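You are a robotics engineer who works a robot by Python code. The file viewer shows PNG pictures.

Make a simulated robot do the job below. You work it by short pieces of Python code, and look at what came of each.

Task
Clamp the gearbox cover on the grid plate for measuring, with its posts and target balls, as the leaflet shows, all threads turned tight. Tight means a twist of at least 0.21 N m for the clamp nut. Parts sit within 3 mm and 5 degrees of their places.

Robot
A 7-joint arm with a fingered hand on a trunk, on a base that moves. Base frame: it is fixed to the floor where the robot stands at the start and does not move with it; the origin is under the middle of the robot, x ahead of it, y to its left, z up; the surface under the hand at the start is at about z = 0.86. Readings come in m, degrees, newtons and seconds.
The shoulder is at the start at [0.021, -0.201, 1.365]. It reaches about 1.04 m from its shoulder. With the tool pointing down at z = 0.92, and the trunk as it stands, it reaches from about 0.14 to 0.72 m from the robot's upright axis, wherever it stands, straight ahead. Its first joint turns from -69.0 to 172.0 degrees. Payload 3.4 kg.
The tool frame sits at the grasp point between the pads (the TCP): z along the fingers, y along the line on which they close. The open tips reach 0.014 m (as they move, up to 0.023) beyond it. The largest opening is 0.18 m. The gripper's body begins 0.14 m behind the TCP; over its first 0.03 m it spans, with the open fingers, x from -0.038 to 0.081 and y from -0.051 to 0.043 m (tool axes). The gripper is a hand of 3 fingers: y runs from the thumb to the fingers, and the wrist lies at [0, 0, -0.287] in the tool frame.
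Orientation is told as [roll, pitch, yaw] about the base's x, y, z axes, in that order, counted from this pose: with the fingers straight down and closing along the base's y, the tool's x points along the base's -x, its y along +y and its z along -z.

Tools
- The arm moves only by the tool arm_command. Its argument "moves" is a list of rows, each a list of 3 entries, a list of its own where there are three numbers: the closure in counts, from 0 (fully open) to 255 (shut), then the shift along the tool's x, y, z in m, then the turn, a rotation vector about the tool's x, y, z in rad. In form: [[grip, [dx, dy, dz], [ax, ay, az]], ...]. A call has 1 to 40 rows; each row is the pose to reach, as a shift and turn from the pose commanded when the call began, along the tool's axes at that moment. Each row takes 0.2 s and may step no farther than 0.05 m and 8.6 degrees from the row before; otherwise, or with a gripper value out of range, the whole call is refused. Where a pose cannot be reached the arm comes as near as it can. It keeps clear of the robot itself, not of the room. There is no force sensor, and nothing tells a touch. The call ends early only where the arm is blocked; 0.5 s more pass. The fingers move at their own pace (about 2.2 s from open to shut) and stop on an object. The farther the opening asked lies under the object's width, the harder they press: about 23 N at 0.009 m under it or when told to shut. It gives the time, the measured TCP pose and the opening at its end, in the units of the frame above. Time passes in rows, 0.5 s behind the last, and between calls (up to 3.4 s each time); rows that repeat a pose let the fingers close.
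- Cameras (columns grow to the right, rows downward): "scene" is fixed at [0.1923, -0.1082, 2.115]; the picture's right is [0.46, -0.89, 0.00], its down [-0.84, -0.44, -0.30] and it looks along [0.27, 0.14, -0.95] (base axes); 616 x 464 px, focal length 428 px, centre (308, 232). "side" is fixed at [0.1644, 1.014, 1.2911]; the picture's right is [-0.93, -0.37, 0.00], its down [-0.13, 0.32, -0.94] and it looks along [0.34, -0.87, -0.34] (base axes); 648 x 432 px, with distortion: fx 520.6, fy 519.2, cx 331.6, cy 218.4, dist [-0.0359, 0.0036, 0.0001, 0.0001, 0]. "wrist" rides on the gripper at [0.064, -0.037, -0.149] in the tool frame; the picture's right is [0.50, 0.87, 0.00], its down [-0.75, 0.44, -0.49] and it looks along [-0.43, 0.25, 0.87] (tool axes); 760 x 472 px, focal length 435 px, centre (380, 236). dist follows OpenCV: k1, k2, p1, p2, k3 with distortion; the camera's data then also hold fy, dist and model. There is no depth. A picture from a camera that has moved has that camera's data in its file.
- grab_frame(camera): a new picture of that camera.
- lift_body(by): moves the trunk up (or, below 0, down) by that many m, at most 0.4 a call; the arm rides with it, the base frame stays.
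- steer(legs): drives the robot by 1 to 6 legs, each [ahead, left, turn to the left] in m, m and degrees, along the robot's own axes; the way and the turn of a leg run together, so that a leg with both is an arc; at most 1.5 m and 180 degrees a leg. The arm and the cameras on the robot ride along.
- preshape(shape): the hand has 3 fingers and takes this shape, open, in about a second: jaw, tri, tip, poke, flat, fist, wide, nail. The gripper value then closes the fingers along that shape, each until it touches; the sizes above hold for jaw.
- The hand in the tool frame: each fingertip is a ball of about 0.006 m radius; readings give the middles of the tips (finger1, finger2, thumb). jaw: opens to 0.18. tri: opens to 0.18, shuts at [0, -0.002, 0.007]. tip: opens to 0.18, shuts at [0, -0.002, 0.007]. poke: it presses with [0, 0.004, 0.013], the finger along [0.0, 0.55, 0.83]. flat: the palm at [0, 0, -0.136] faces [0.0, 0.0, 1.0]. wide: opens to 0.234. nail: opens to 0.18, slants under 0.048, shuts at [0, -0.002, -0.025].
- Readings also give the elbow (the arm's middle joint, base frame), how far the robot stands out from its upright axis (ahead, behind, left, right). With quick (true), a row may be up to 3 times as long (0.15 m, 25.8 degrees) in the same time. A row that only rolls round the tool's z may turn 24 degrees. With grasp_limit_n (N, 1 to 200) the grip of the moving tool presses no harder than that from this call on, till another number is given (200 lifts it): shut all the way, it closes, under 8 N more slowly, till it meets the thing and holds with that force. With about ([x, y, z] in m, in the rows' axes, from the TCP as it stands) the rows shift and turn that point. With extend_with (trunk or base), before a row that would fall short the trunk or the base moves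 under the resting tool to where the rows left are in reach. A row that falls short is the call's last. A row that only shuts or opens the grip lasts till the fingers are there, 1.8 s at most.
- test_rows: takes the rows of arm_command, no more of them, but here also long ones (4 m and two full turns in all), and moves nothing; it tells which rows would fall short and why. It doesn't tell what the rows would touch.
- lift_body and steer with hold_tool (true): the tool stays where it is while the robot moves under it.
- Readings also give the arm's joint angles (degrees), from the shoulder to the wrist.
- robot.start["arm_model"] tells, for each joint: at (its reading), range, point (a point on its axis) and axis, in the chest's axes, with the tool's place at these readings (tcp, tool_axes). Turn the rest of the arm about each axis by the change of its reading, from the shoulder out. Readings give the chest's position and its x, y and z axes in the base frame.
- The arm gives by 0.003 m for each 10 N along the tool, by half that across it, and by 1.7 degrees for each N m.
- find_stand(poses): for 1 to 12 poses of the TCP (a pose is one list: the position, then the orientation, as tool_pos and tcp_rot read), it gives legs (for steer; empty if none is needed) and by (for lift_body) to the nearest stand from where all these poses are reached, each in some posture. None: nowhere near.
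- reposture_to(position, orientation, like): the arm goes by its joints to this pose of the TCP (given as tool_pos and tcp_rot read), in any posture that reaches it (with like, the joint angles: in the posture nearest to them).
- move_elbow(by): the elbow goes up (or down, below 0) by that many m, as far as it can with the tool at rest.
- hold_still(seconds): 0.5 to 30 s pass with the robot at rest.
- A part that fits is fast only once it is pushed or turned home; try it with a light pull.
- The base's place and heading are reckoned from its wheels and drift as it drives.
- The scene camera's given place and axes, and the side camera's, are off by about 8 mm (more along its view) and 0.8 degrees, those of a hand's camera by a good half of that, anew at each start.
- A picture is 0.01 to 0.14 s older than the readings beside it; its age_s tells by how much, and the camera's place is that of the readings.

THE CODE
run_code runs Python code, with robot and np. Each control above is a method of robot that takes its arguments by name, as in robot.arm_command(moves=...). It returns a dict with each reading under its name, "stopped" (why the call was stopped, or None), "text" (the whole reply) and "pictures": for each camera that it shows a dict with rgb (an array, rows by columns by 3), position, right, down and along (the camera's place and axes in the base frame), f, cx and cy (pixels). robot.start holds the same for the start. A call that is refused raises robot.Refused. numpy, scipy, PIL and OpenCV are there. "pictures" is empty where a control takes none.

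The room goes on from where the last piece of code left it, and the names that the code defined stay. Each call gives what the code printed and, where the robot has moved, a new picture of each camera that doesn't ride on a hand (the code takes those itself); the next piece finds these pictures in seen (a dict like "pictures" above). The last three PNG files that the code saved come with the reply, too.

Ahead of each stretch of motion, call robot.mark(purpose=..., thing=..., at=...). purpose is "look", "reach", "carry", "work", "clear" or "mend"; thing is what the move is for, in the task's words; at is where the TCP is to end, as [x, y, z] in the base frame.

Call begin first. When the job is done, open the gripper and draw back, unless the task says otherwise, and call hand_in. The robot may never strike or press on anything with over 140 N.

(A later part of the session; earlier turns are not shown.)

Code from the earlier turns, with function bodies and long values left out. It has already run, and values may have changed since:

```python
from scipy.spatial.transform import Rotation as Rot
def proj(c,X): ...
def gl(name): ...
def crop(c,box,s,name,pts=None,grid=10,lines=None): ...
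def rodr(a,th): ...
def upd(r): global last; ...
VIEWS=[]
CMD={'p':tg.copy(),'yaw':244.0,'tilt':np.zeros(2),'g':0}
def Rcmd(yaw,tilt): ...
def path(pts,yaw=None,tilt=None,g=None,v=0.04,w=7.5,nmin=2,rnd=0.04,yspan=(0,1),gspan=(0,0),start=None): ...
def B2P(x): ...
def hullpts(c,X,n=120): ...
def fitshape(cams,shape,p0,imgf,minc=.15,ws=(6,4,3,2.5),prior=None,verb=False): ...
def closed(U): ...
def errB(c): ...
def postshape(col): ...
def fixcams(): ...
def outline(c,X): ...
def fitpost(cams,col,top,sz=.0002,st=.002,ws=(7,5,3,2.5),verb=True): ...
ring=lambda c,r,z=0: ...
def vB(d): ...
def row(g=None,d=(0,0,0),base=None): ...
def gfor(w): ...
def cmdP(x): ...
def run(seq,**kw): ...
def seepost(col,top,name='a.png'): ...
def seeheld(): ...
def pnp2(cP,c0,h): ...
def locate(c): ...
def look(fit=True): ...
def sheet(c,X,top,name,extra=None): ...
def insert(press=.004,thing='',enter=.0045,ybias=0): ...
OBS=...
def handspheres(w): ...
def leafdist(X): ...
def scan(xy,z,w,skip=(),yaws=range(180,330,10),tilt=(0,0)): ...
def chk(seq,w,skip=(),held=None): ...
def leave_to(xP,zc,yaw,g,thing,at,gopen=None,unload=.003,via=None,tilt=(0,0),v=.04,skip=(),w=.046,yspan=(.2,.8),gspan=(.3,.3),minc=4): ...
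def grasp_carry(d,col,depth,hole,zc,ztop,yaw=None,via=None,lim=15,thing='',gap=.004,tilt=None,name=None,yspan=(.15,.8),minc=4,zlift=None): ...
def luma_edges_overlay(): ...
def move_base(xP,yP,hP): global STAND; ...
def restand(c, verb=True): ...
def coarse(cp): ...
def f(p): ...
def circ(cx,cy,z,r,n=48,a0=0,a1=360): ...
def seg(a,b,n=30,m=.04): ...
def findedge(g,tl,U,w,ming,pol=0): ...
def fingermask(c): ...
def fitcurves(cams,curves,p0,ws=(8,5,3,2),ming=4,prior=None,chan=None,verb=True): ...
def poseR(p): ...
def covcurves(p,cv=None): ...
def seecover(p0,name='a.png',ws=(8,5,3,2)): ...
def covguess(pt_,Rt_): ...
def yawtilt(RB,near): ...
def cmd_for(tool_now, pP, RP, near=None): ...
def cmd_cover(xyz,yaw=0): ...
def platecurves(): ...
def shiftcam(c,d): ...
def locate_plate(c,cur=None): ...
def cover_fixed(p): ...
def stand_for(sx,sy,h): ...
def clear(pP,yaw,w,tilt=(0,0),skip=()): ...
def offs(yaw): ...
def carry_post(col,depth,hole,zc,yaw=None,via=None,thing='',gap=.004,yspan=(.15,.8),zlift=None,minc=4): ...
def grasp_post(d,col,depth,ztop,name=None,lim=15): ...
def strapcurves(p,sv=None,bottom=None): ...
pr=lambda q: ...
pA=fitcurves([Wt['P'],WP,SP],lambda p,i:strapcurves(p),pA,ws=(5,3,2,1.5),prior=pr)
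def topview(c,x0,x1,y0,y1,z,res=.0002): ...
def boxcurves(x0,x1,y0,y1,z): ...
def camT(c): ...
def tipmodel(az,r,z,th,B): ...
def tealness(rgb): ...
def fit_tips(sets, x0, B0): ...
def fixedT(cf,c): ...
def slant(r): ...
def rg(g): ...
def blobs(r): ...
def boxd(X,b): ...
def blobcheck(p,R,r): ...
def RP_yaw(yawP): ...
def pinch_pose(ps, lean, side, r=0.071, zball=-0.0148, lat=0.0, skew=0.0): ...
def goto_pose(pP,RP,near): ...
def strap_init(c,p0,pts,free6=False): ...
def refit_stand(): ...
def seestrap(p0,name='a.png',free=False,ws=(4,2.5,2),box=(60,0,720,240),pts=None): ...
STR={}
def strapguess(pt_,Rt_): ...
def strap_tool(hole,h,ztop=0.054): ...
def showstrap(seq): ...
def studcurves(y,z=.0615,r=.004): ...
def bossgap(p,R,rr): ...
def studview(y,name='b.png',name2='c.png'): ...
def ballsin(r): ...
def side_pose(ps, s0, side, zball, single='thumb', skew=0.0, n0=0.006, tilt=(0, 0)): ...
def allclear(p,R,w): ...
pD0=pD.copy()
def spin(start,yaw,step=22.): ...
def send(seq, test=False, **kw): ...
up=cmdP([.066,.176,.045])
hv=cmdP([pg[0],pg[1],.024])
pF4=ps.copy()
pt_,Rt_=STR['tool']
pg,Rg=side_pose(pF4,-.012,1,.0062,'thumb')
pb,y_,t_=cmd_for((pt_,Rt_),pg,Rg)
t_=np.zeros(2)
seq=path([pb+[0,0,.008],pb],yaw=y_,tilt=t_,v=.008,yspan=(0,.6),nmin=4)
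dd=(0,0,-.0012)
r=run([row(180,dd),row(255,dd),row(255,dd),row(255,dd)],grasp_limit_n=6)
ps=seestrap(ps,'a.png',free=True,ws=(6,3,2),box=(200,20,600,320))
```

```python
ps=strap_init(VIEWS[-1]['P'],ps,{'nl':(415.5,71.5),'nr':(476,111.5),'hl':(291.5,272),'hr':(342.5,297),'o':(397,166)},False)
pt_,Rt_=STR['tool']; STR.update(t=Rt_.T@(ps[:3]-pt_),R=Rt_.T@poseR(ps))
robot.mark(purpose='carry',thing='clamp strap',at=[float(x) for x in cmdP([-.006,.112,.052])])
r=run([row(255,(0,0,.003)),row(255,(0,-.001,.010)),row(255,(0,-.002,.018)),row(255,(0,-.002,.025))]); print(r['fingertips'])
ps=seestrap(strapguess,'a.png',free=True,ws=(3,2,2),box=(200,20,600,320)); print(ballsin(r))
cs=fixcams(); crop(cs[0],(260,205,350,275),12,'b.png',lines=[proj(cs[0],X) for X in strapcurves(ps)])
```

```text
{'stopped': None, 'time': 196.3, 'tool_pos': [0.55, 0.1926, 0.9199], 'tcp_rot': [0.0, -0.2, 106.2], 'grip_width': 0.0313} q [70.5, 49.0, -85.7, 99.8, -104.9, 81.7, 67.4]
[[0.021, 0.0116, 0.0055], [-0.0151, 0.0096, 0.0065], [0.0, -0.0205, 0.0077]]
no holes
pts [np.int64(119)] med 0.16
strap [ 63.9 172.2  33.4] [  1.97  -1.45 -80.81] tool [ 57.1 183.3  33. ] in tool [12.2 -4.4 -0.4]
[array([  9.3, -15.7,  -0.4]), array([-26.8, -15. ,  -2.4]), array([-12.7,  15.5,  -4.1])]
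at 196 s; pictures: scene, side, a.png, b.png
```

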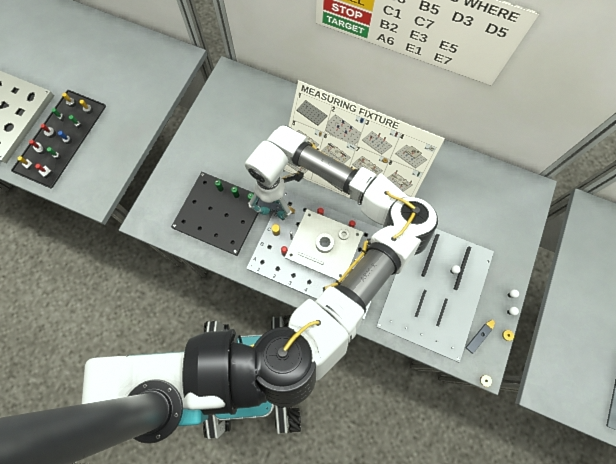

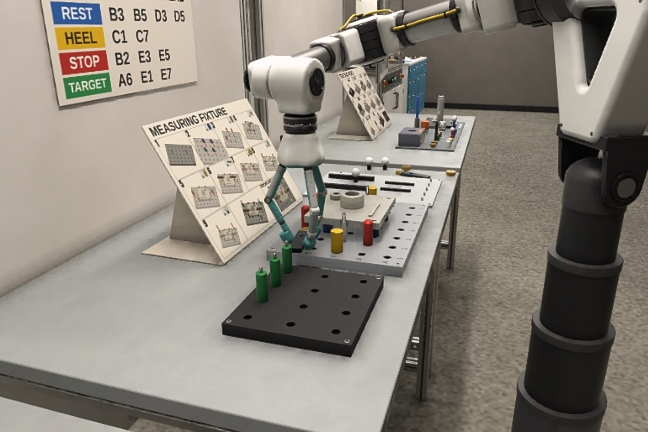

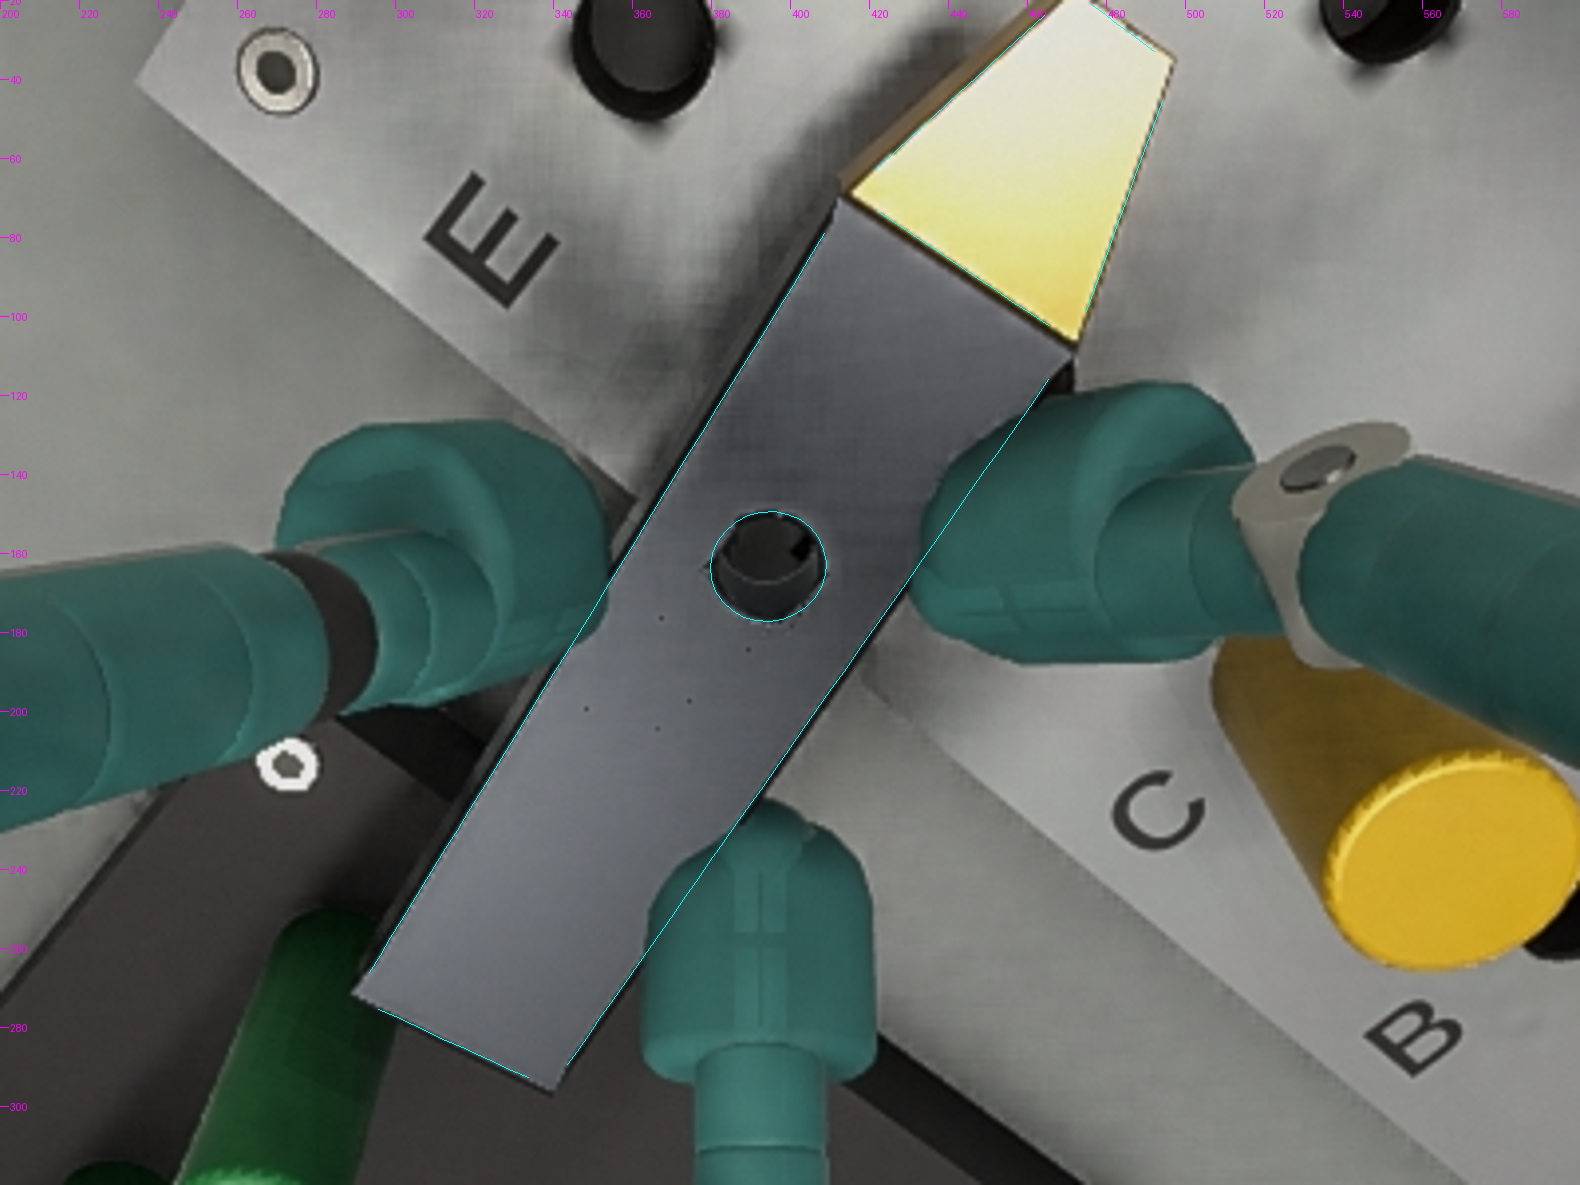

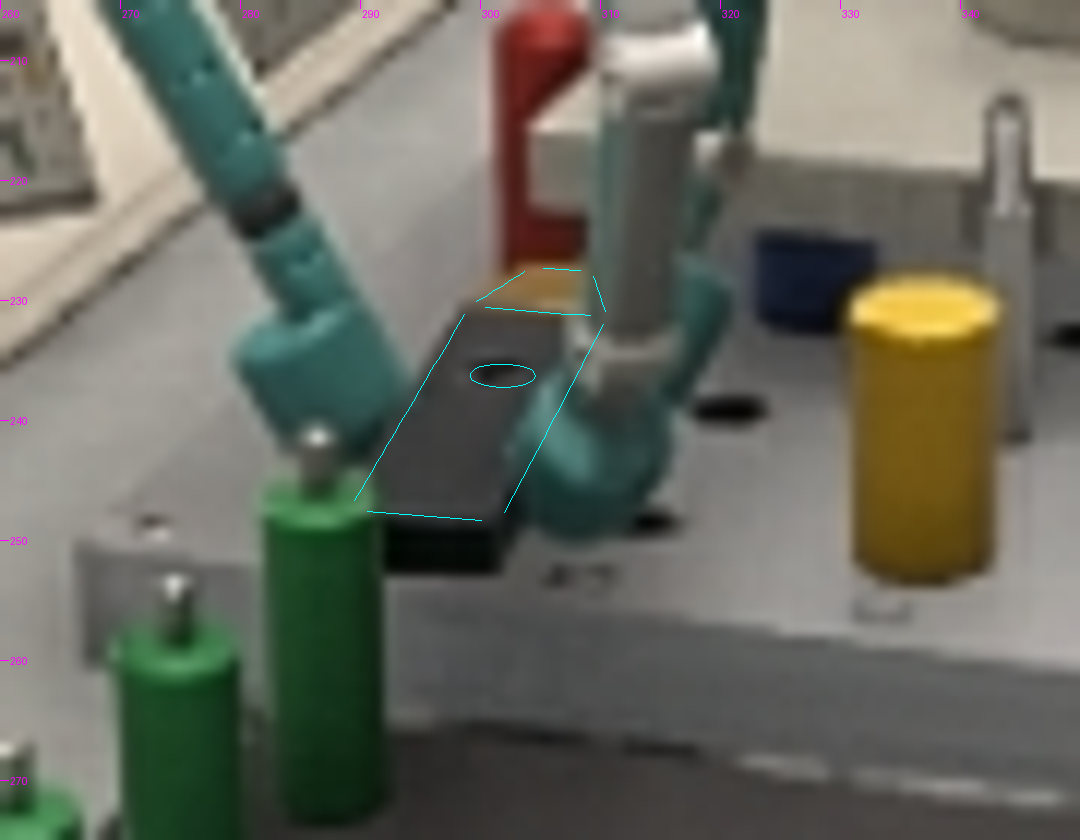

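```python
STR['R']=STR['tool'][1].T@rodr([0,0,1],ps[5]*10)
p_,R_=strap_tool(gl('C2'),270.5,0.079); pb,y_,t_=cmd_for(STR['tool'],p_,R_); print(p_,y_,t_); t_=np.zeros(2)
cur=B2P(CMD['p'])
seq=path([cmdP([cur[0]-.002,cur[1]-.004,.088]),pb+[0,0,.01],pb],yaw=y_,tilt=t_,v=.022,yspan=(.3,.9),rnd=.03)
showstrap(seq); r=run(seq); print(r['fingertips'])
ps=seestrap(strapguess,'a.png',free=True,ws=(3,2,2),box=(100,0,660,400)); print(ballsin(r)); studview(.1)
```

```text
[-0.00494146  0.11204696  0.07864105] 97.10544113084697 [-1.50183178e-14 -2.19732000e-14]
[ 60. 171.  36.] [ 68. 120.  26.] [ 50. 233.  26.] 106
[ 59. 171.  50.] [ 67. 119.  40.] [ 49. 232.  40.] 106
[ 56. 169.  71.] [ 64. 117.  61.] [ 47. 230.  61.] 106
[ 46. 158.  85.] [ 52. 106.  75.] [ 38. 219.  75.] 104
[ 32. 142.  88.] [37. 90. 78.] [ 27. 204.  78.] 102
[ 19. 126.  88.] [21. 74. 78.] [ 15. 187.  78.] 100
[  5. 109.  87.] [ 6. 57. 77.] [  3. 171.  77.] 98
[ -4. 100.  82.] [-4. 48. 72.] [ -4. 162.  72.] 97
[-4. 99. 77.] [-4. 47. 67.] [ -4. 161.  67.] 97
{'stopped': None, 'time': 198.5, 'tool_pos': [0.492, 0.1172, 0.9656], 'tcp_rot': [-0.1, 0.0, 97.3], 'grip_width': 0.0313} q [70.4, 60.9, -83.2, 118.2, -103.8, 85.6, 82.2]
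[[0.021, 0.0116, 0.0055], [-0.0151, 0.0096, 0.0065], [0.0, -0.0205, 0.0077]]
holes 6 rms 0.079 tool shift mm [-0.1  1.4 -0.5]
pts [np.int64(110)] med 0.13
strap [ -0.8 101.6  78. ] [  1.03   2.32 -89.57] tool [ -5.7 113.8  76.8] in tool [12.4 -4.4 -1.1]
[array([  9.2, -15.7,  -2.3]), array([-26.9, -14.8,  -4. ]), array([-12.8,  15.8,  -3.7])]
at 199 s; pictures: scene, side, a.png, b.png, c.png
```

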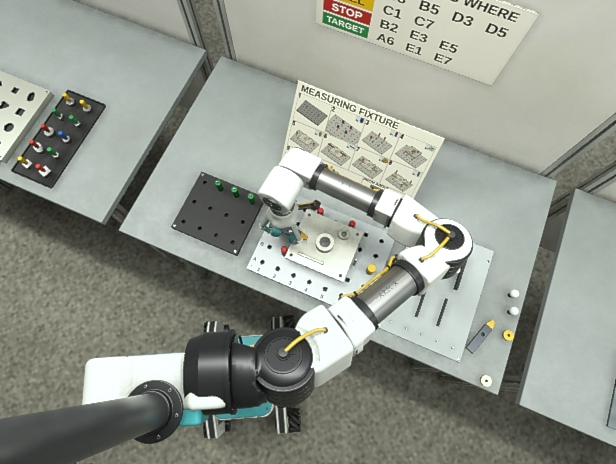

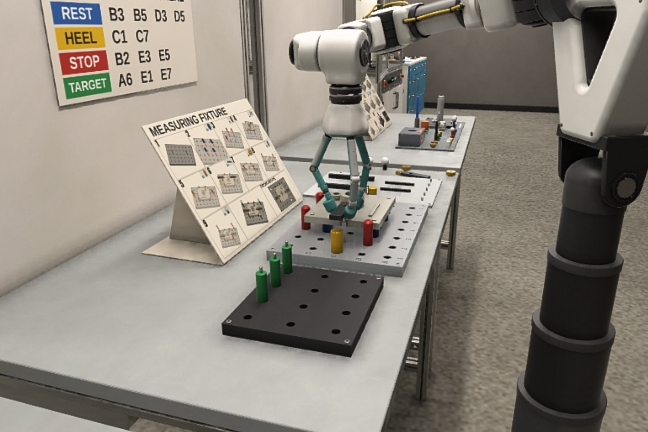

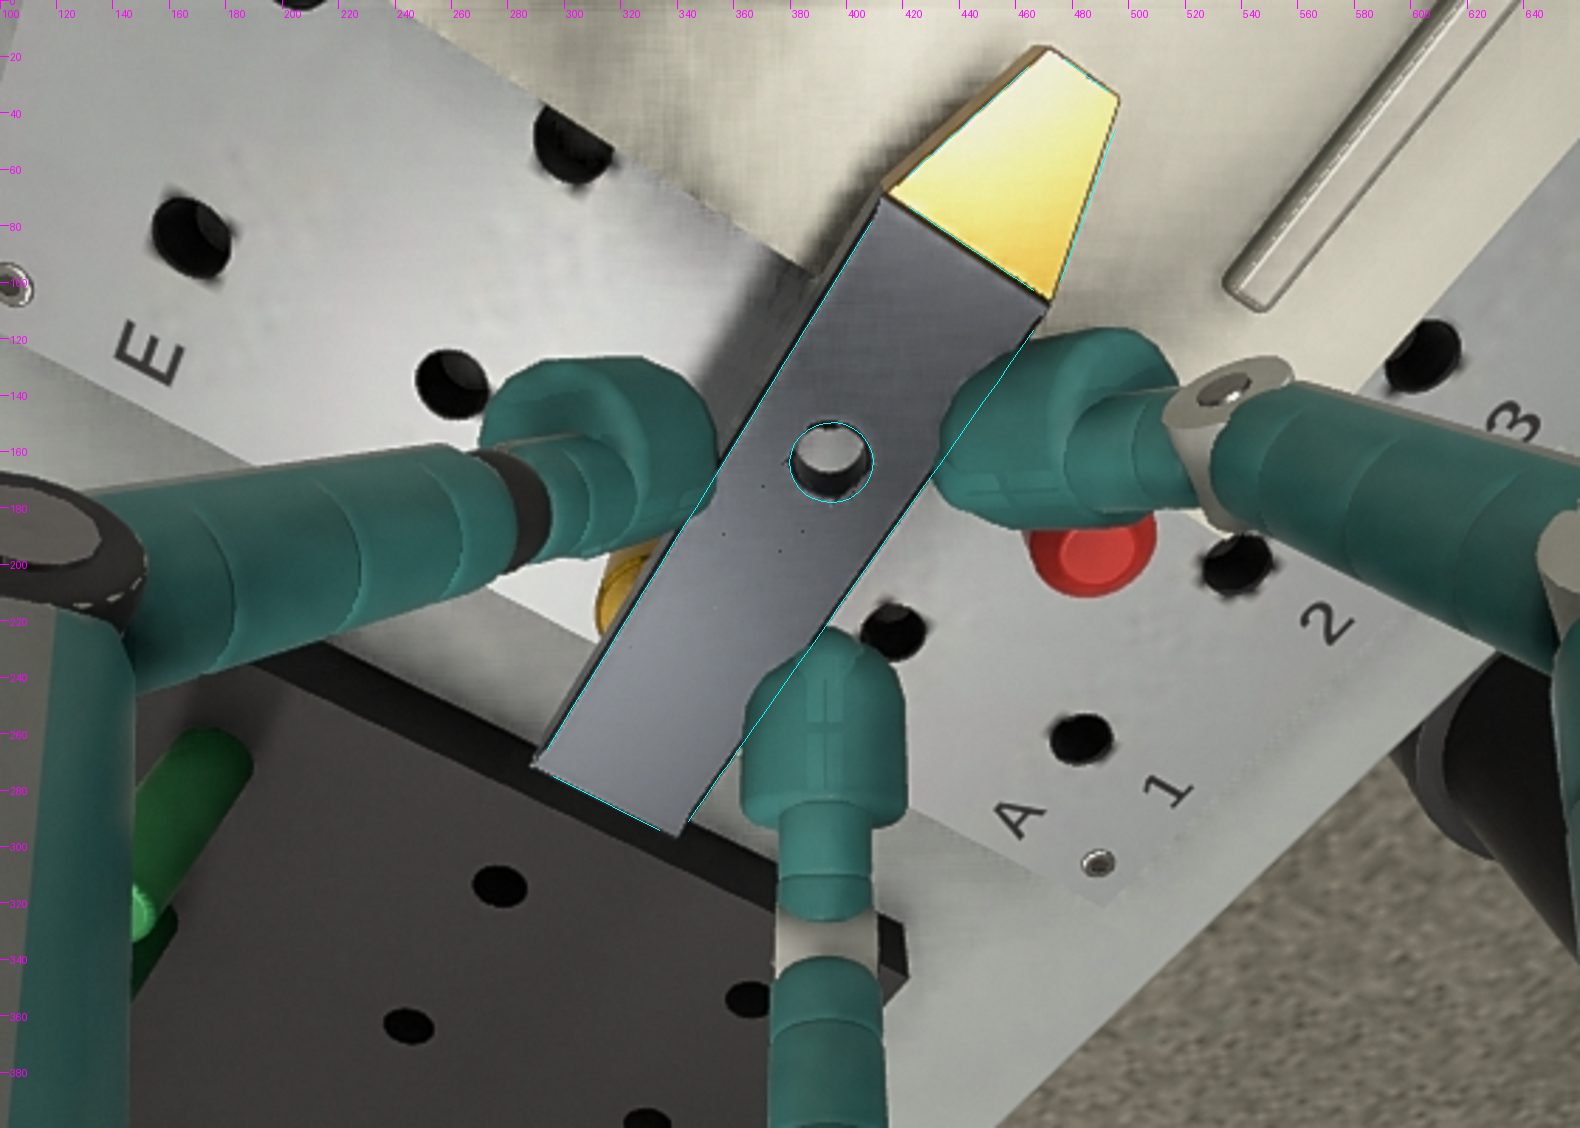

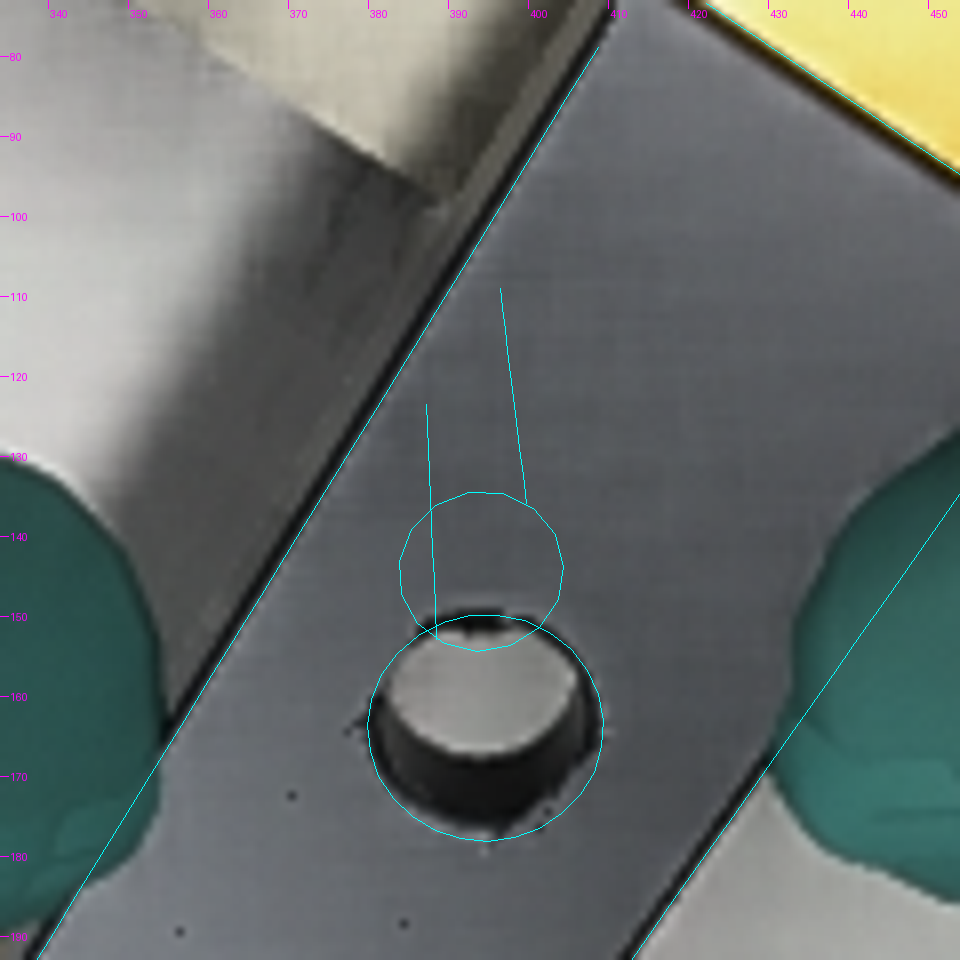

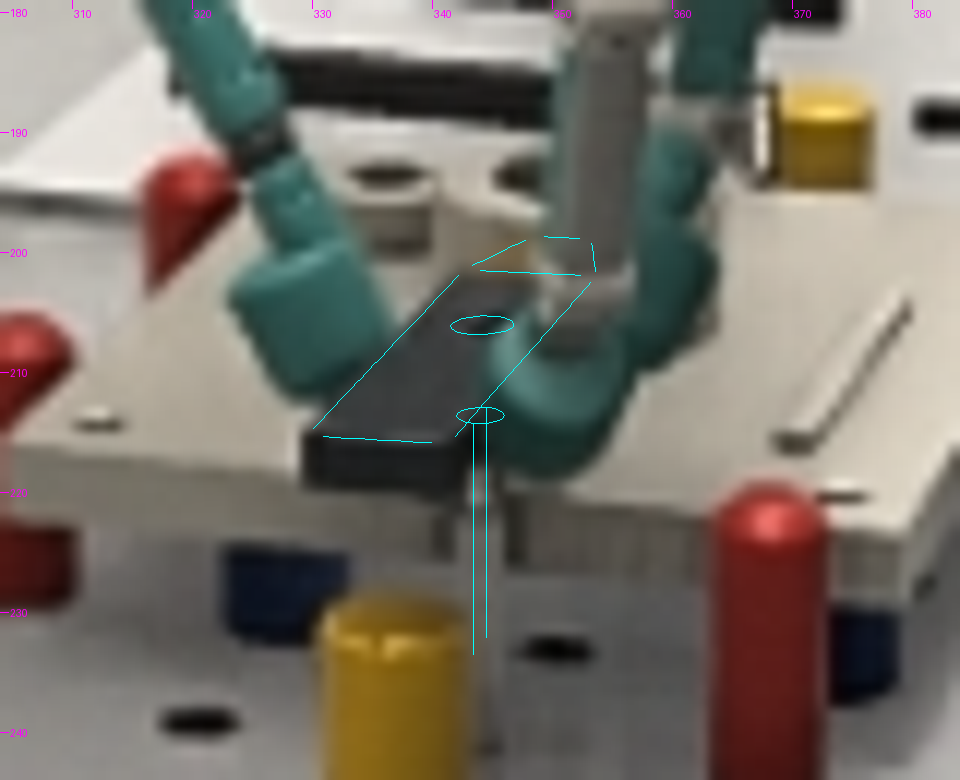

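```python
r=run([row(255,(.0005,-.001,-.002)),row(255,(.0006,-.0011,-.0045))]); print(r['fingertips'])
ps=seestrap(strapguess,None,free=True,ws=(3,2,2),box=(100,0,660,400)); print(ballsin(r))
def holeview(y,name='a.png'):
    c=VIEWS[-1]; ps=STR['p']; uv=proj(c['P'],np.array([ps[:3]]))[0]; u,v=int(uv[0]),int(uv[1]); Rs=poseR(ps)
    bot=circ(0,0,-.01,.0045,30)@Rs.T+ps[:3]
    crop(c['P'],(u-30,v-40,u+30,v+25),16,name,grid=10,lines=[proj(c['P'],X) for X in [circ(0,y,.062,.003,24),circ(0,y,.061,.004,24),bot,strapcurves(ps)[7]]])
    print('bottom of the hole',((ps[:3]+Rs@[0,0,-.01])*1e3).round(1))
holeview(.1)
```

```text
{'stopped': None, 'time': 199.4, 'tool_pos': [0.4936, 0.1137, 0.9613], 'tcp_rot': [-0.1, 0.0, 97.3], 'grip_width': 0.0332} q [70.0, 61.4, -83.3, 118.1, -104.1, 85.0, 81.7]
[[0.021, 0.0116, 0.0055], [-0.0151, 0.0096, 0.0065], [0.0003, -0.0213, 0.0069]]
holes 4 rms 0.07 tool shift mm [ 1.4  0.4 -0.4]
pts [np.int64(112)] med 0.15
strap [-0.1 98.4 74. ] [  1.65   1.97 -89.44] tool [ -4.9 110.6  72.9] in tool [12.4 -4.2 -1. ]
[array([  9.2, -15.5,  -2. ]), array([-26.9, -14.5,  -4.1]), array([-12.5,  16.8,  -2.9])]
bottom of the hole [-0.5 98.7 64. ]
at 199 s; pictures: scene, side, a.png
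```

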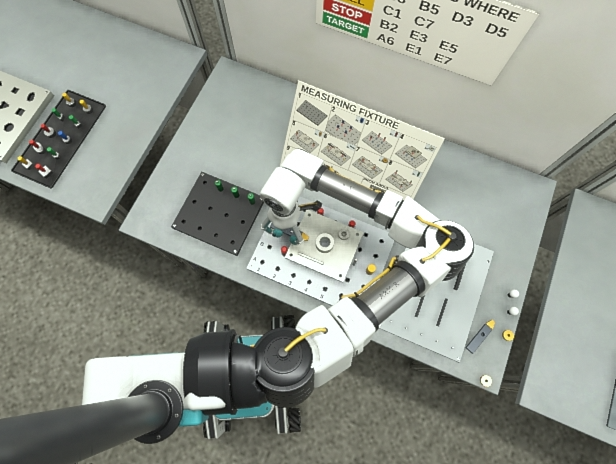

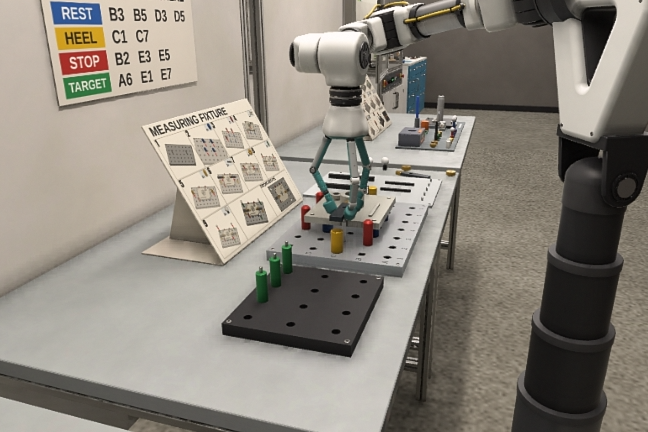

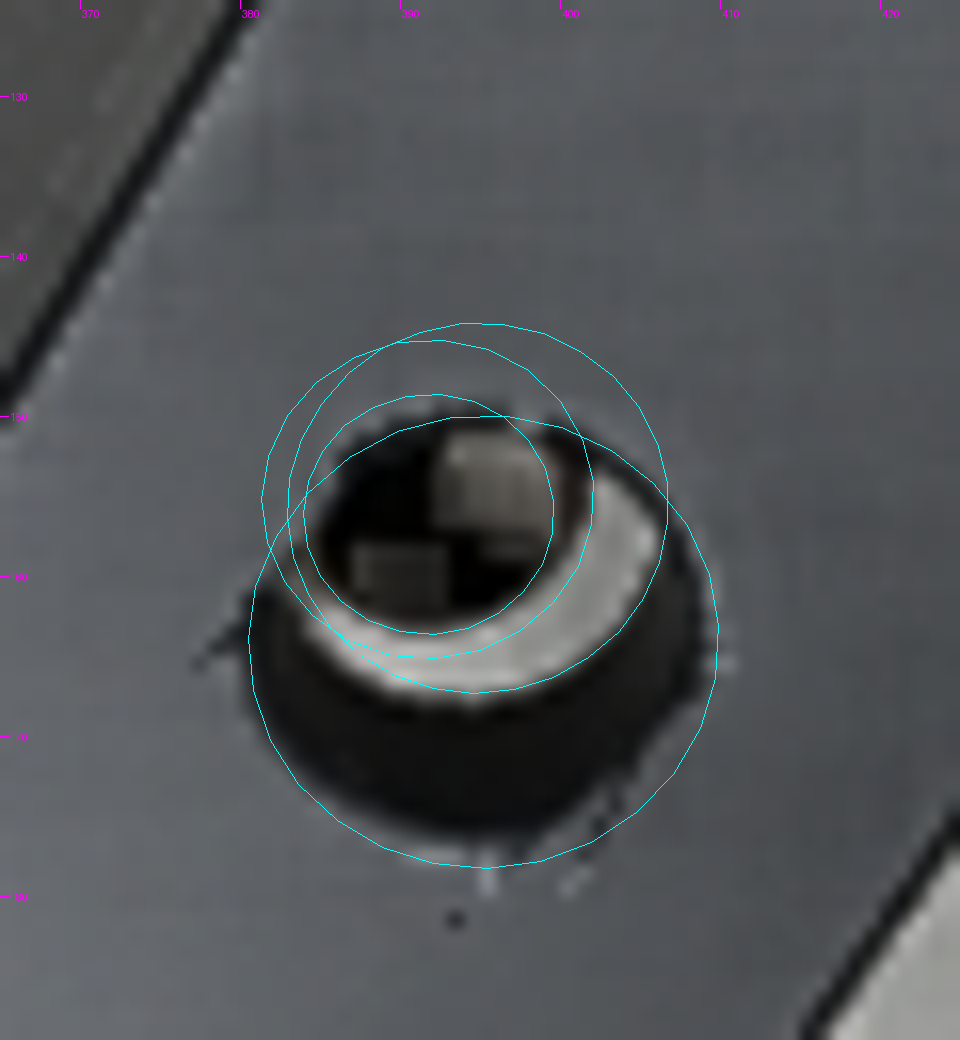

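```python
r=run([row(255,(.0002,.0003,-.0015)),row(255,(.0002,.0003,-.0035)),row(255,(.0002,.0003,-.0055))]); print(r['fingertips'])
ps=seestrap(strapguess,'b.png',free=True,ws=(4,3,2,2),box=(200,0,600,320)); print(ballsin(r)); holeview(.1)
```

```text
{'stopped': None, 'time': 200.4, 'tool_pos': [0.4944, 0.1142, 0.9558], 'tcp_rot': [-0.1, -0.1, 97.3], 'grip_width': 0.0331} q [69.5, 61.3, -83.5, 117.8, -104.6, 84.5, 81.6]
[[0.021, 0.0116, 0.0055], [-0.0162, 0.0098, 0.0058], [0.0003, -0.0213, 0.0069]]
holes 4 rms 0.057 tool shift mm [ 2.   0.2 -0.4]
pts [np.int64(108)] med 0.12
strap [-0.1 99.3 68.7] [  1.61   1.71 -89.5 ] tool [ -4.6 111.2  67.4] in tool [12.1 -4.1 -1.3]
[array([  9.5, -15.3,  -2.2]), array([-27.7, -14.7,  -3.6]), array([-12.2,  16.9,  -3.2])]
bottom of the hole [-0.4 99.6 58.7]
at 200 s; pictures: scene, side, b.png, a.png
```

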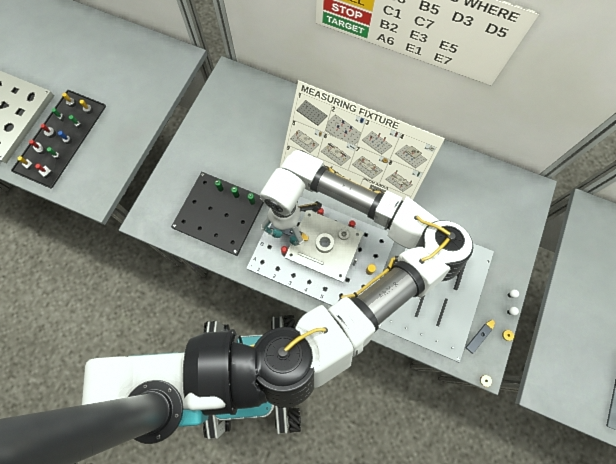

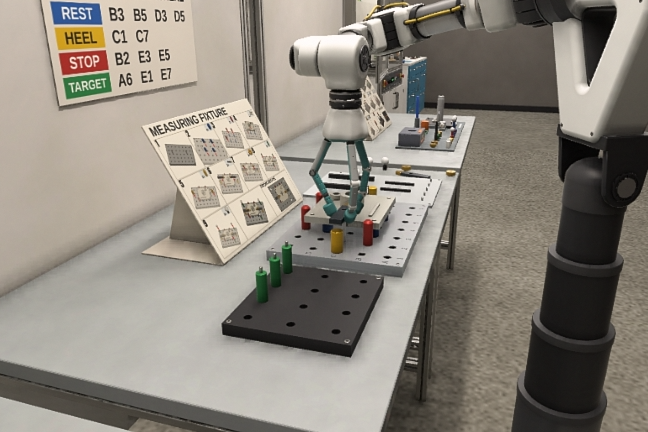

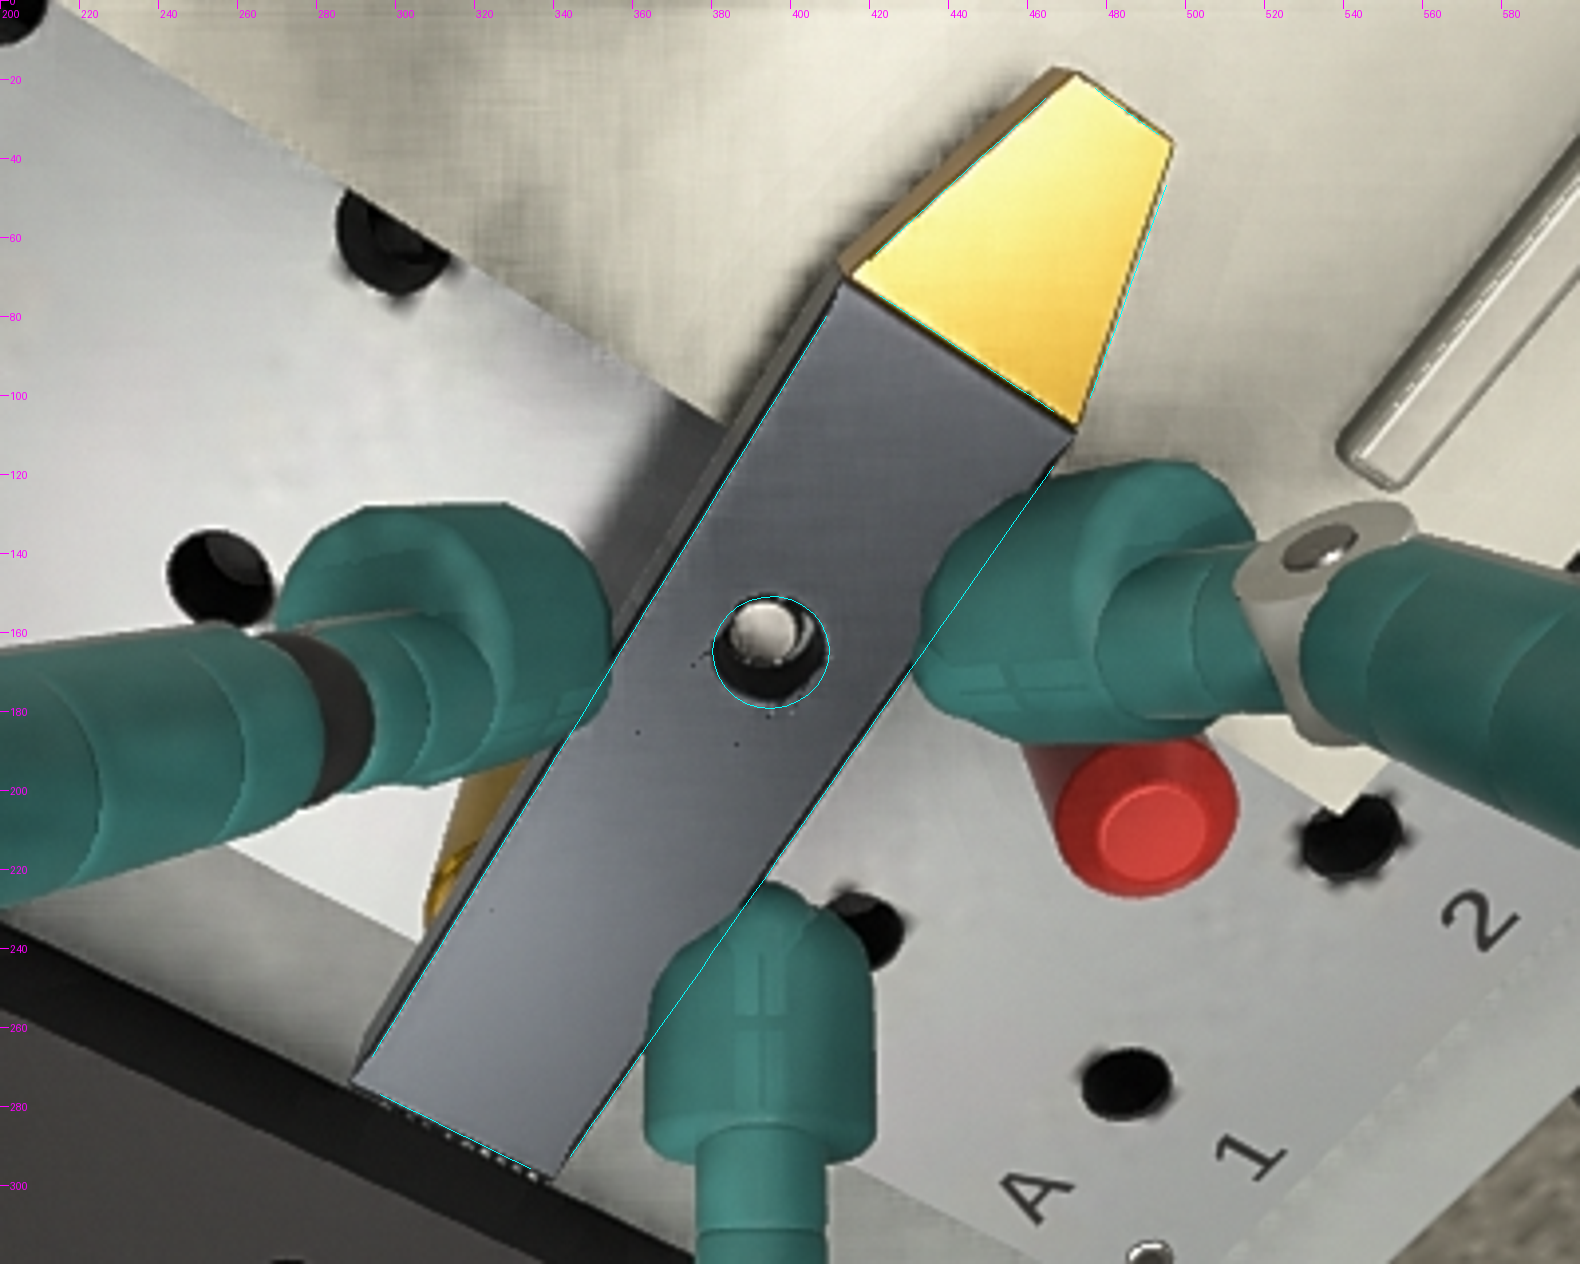

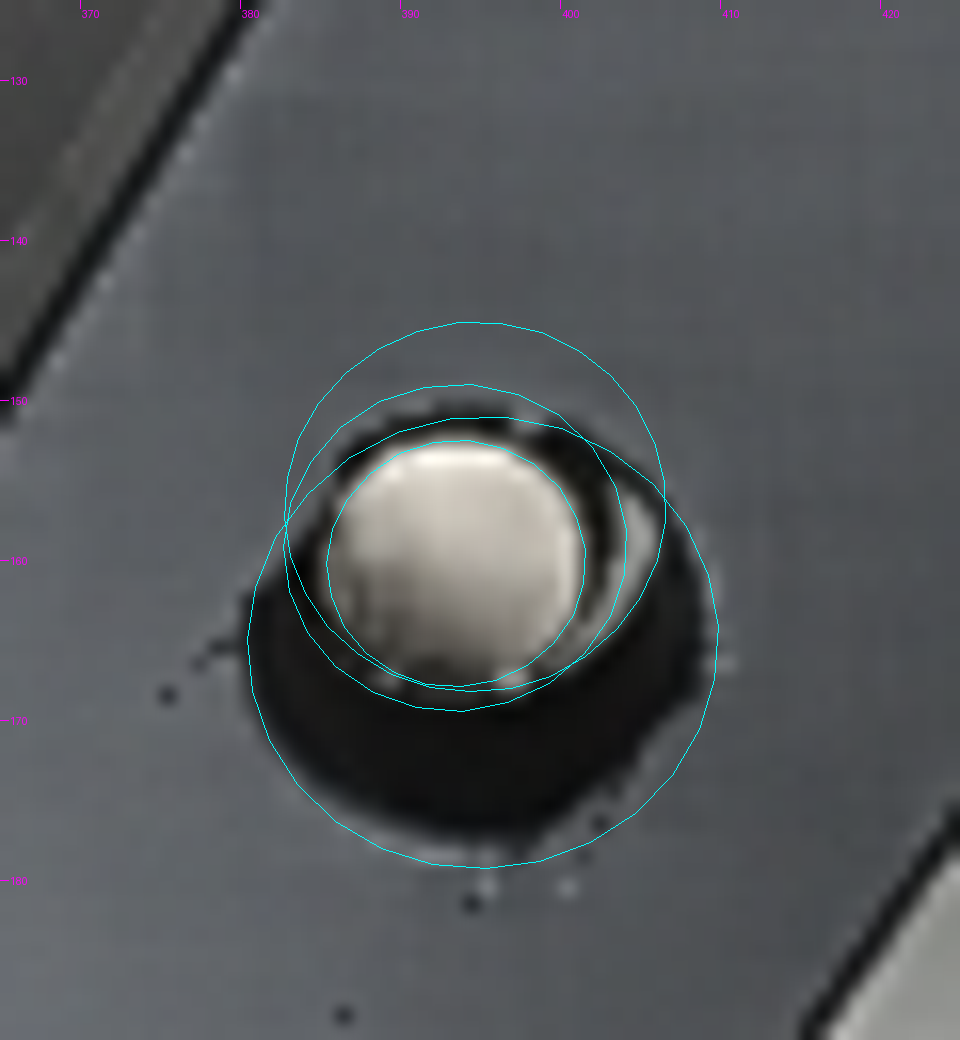

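```python
r=run([row(255,(.0001,.0001,z)) for z in(-.003,-.008,-.012,-.0145)]); print(r['fingertips'],np.array(r['tool_pos'])-CMD['p'])
ps=seestrap(strapguess,'b.png',free=True,ws=(4,3,2,2),box=(200,0,600,320)); print(ballsin(r)); studview(.1,None,'c.png')
```

```text
{'stopped': None, 'time': 201.7, 'tool_pos': [0.495, 0.116, 0.9402], 'tcp_rot': [-0.1, 0.0, 97.3], 'grip_width': 0.0336} q [68.2, 60.6, -84.6, 116.6, -106.2, 82.8, 81.5]
[[0.021, 0.0116, 0.0055], [-0.0162, 0.0098, 0.0058], [0.0003, -0.0213, 0.0069]] [ 0.00265124  0.00164583 -0.0002641 ]
holes 3 rms 0.058 tool shift mm [ 1.7  0.9 -0. ]
pts [np.int64(106)] med 0.1
strap [  0.4 100.4  53.9] [  1.97   2.24 -89.97] tool [ -3.9 112.3  52.9] in tool [12.1 -3.8 -1.1]
[array([  9.5, -14.9,  -2. ]), array([-27.7, -14.6,  -3.6]), array([-12.4,  17.2,  -2.9])]
at 202 s; pictures: scene, side, b.png, c.png
```

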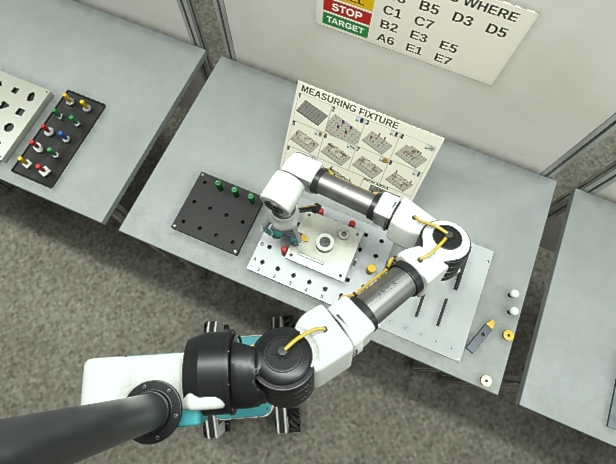

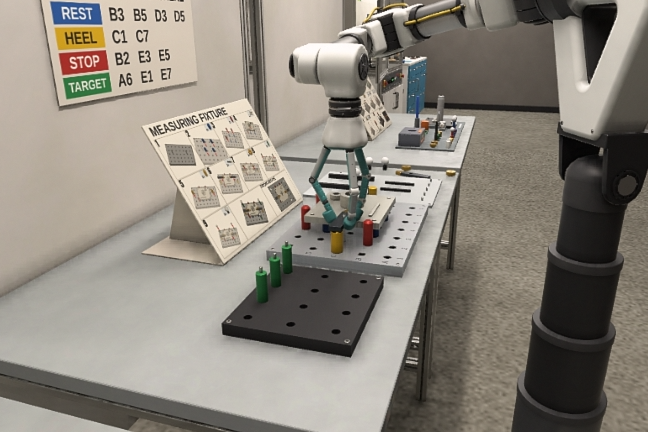

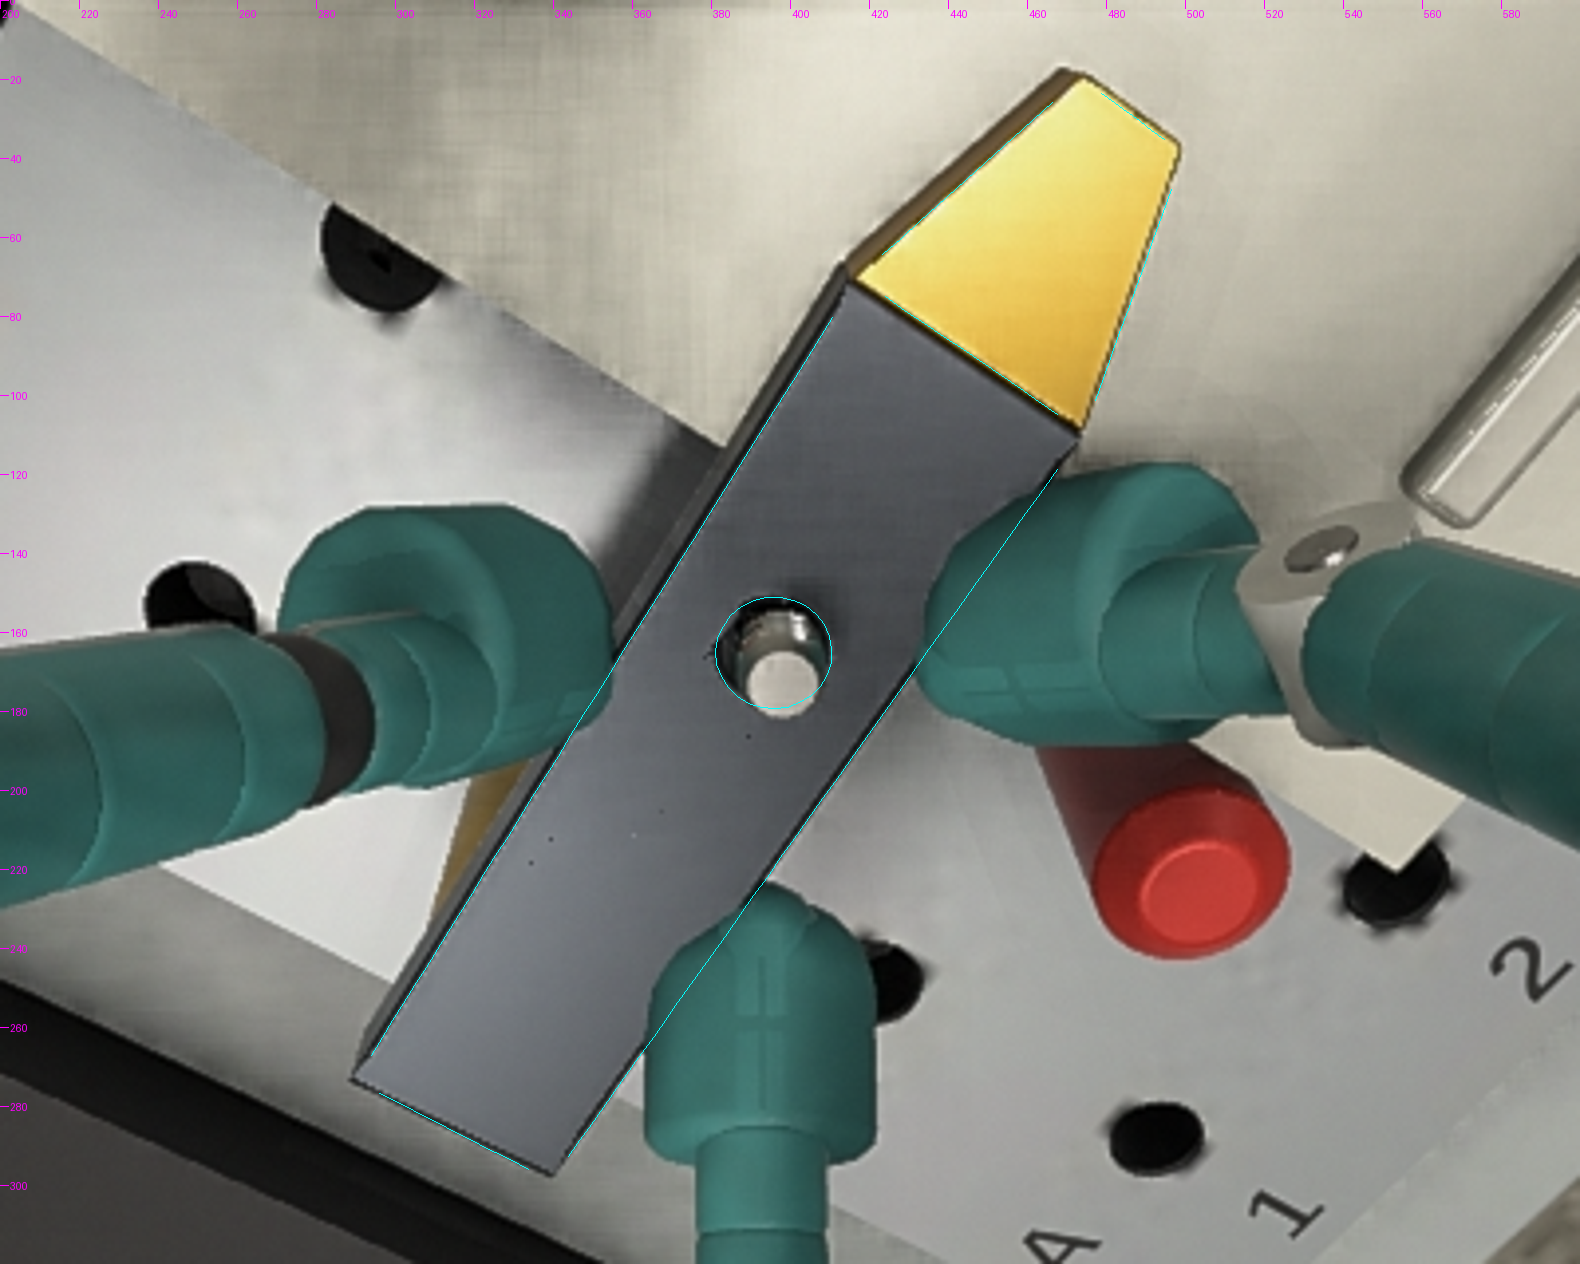

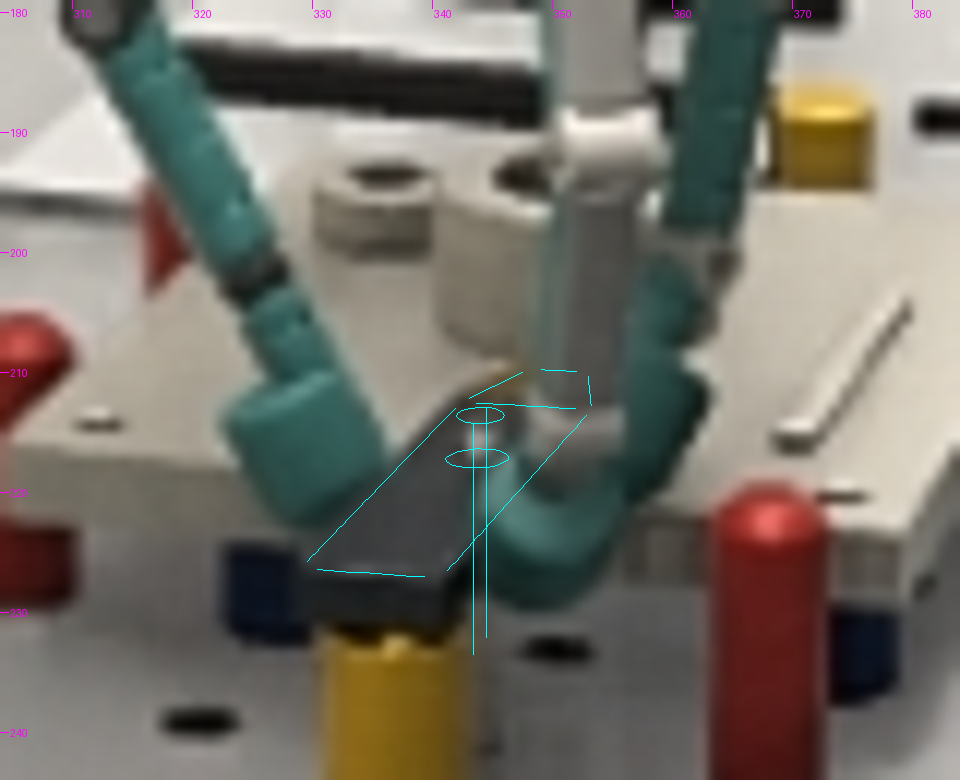

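```python
robot.mark(purpose='clear',thing='clamp strap',at=[float(x) for x in CMD['p']+[0,0,.03]])
dd=(0,0,-.0005)
r=run([row(205,dd),row(186,dd),row(186,dd),row(186,(0,0,.008)),row(186,(0,0,.022))])
psC2=seestrap(np.array([0,.1,.054,0,0,np.radians(270)/10]),'b.png',free=True,ws=(4,3,2,2),box=(200,0,600,320))
OBS['nut1']=(-.014,-.579,.015,-.008); OBS['nut2']=(-.157,-.553,.015,-.008)
pA0=pA.copy(); pA0[2]=-.012; pA0[3:5]=0
pg,Rg=side_pose(pA0,-.010,1,-.022+.0058,'thumb'); pb,y_,t_=goto_pose(pg+[-.002,0,.026],Rg,165); t_=np.zeros(2); print(pg,y_)
cur=B2P(CMD['p'])
seq=path([cmdP([cur[0],cur[1]-.01,.112]),cmdP([-.03,-.2,.112]),cmdP([pg[0],pg[1]+.015,.07]),pb],yaw=y_,tilt=t_,g=180,v=.045,yspan=(.15,.85),rnd=.06)
print(chk(seq,.054),send(seq,test=True))
```

```text
{'stopped': None, 'time': 203.8, 'tool_pos': [0.4916, 0.1146, 0.9637], 'tcp_rot': [-0.2, 0.0, 97.3], 'grip_width': 0.0495} q [69.7, 61.5, -83.3, 118.3, -104.4, 84.8, 81.7]
holes 5 rms 0.064 tool shift mm [ 0.7  0.8 -0.1]
pts [np.int64(141)] med 0.1
strap [  0.5 100.4  53.9] [  0.55   0.99 270.21] tool [ -5.9 109.9  74.4] in tool [ 9.6 -5.9 20.5]
[-0.05100117 -0.51470516 -0.0138    ] 165.19659308069416
('cover', 18.8, 0) every row is in reach
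at 204 s; pictures: scene, side, b.png
```

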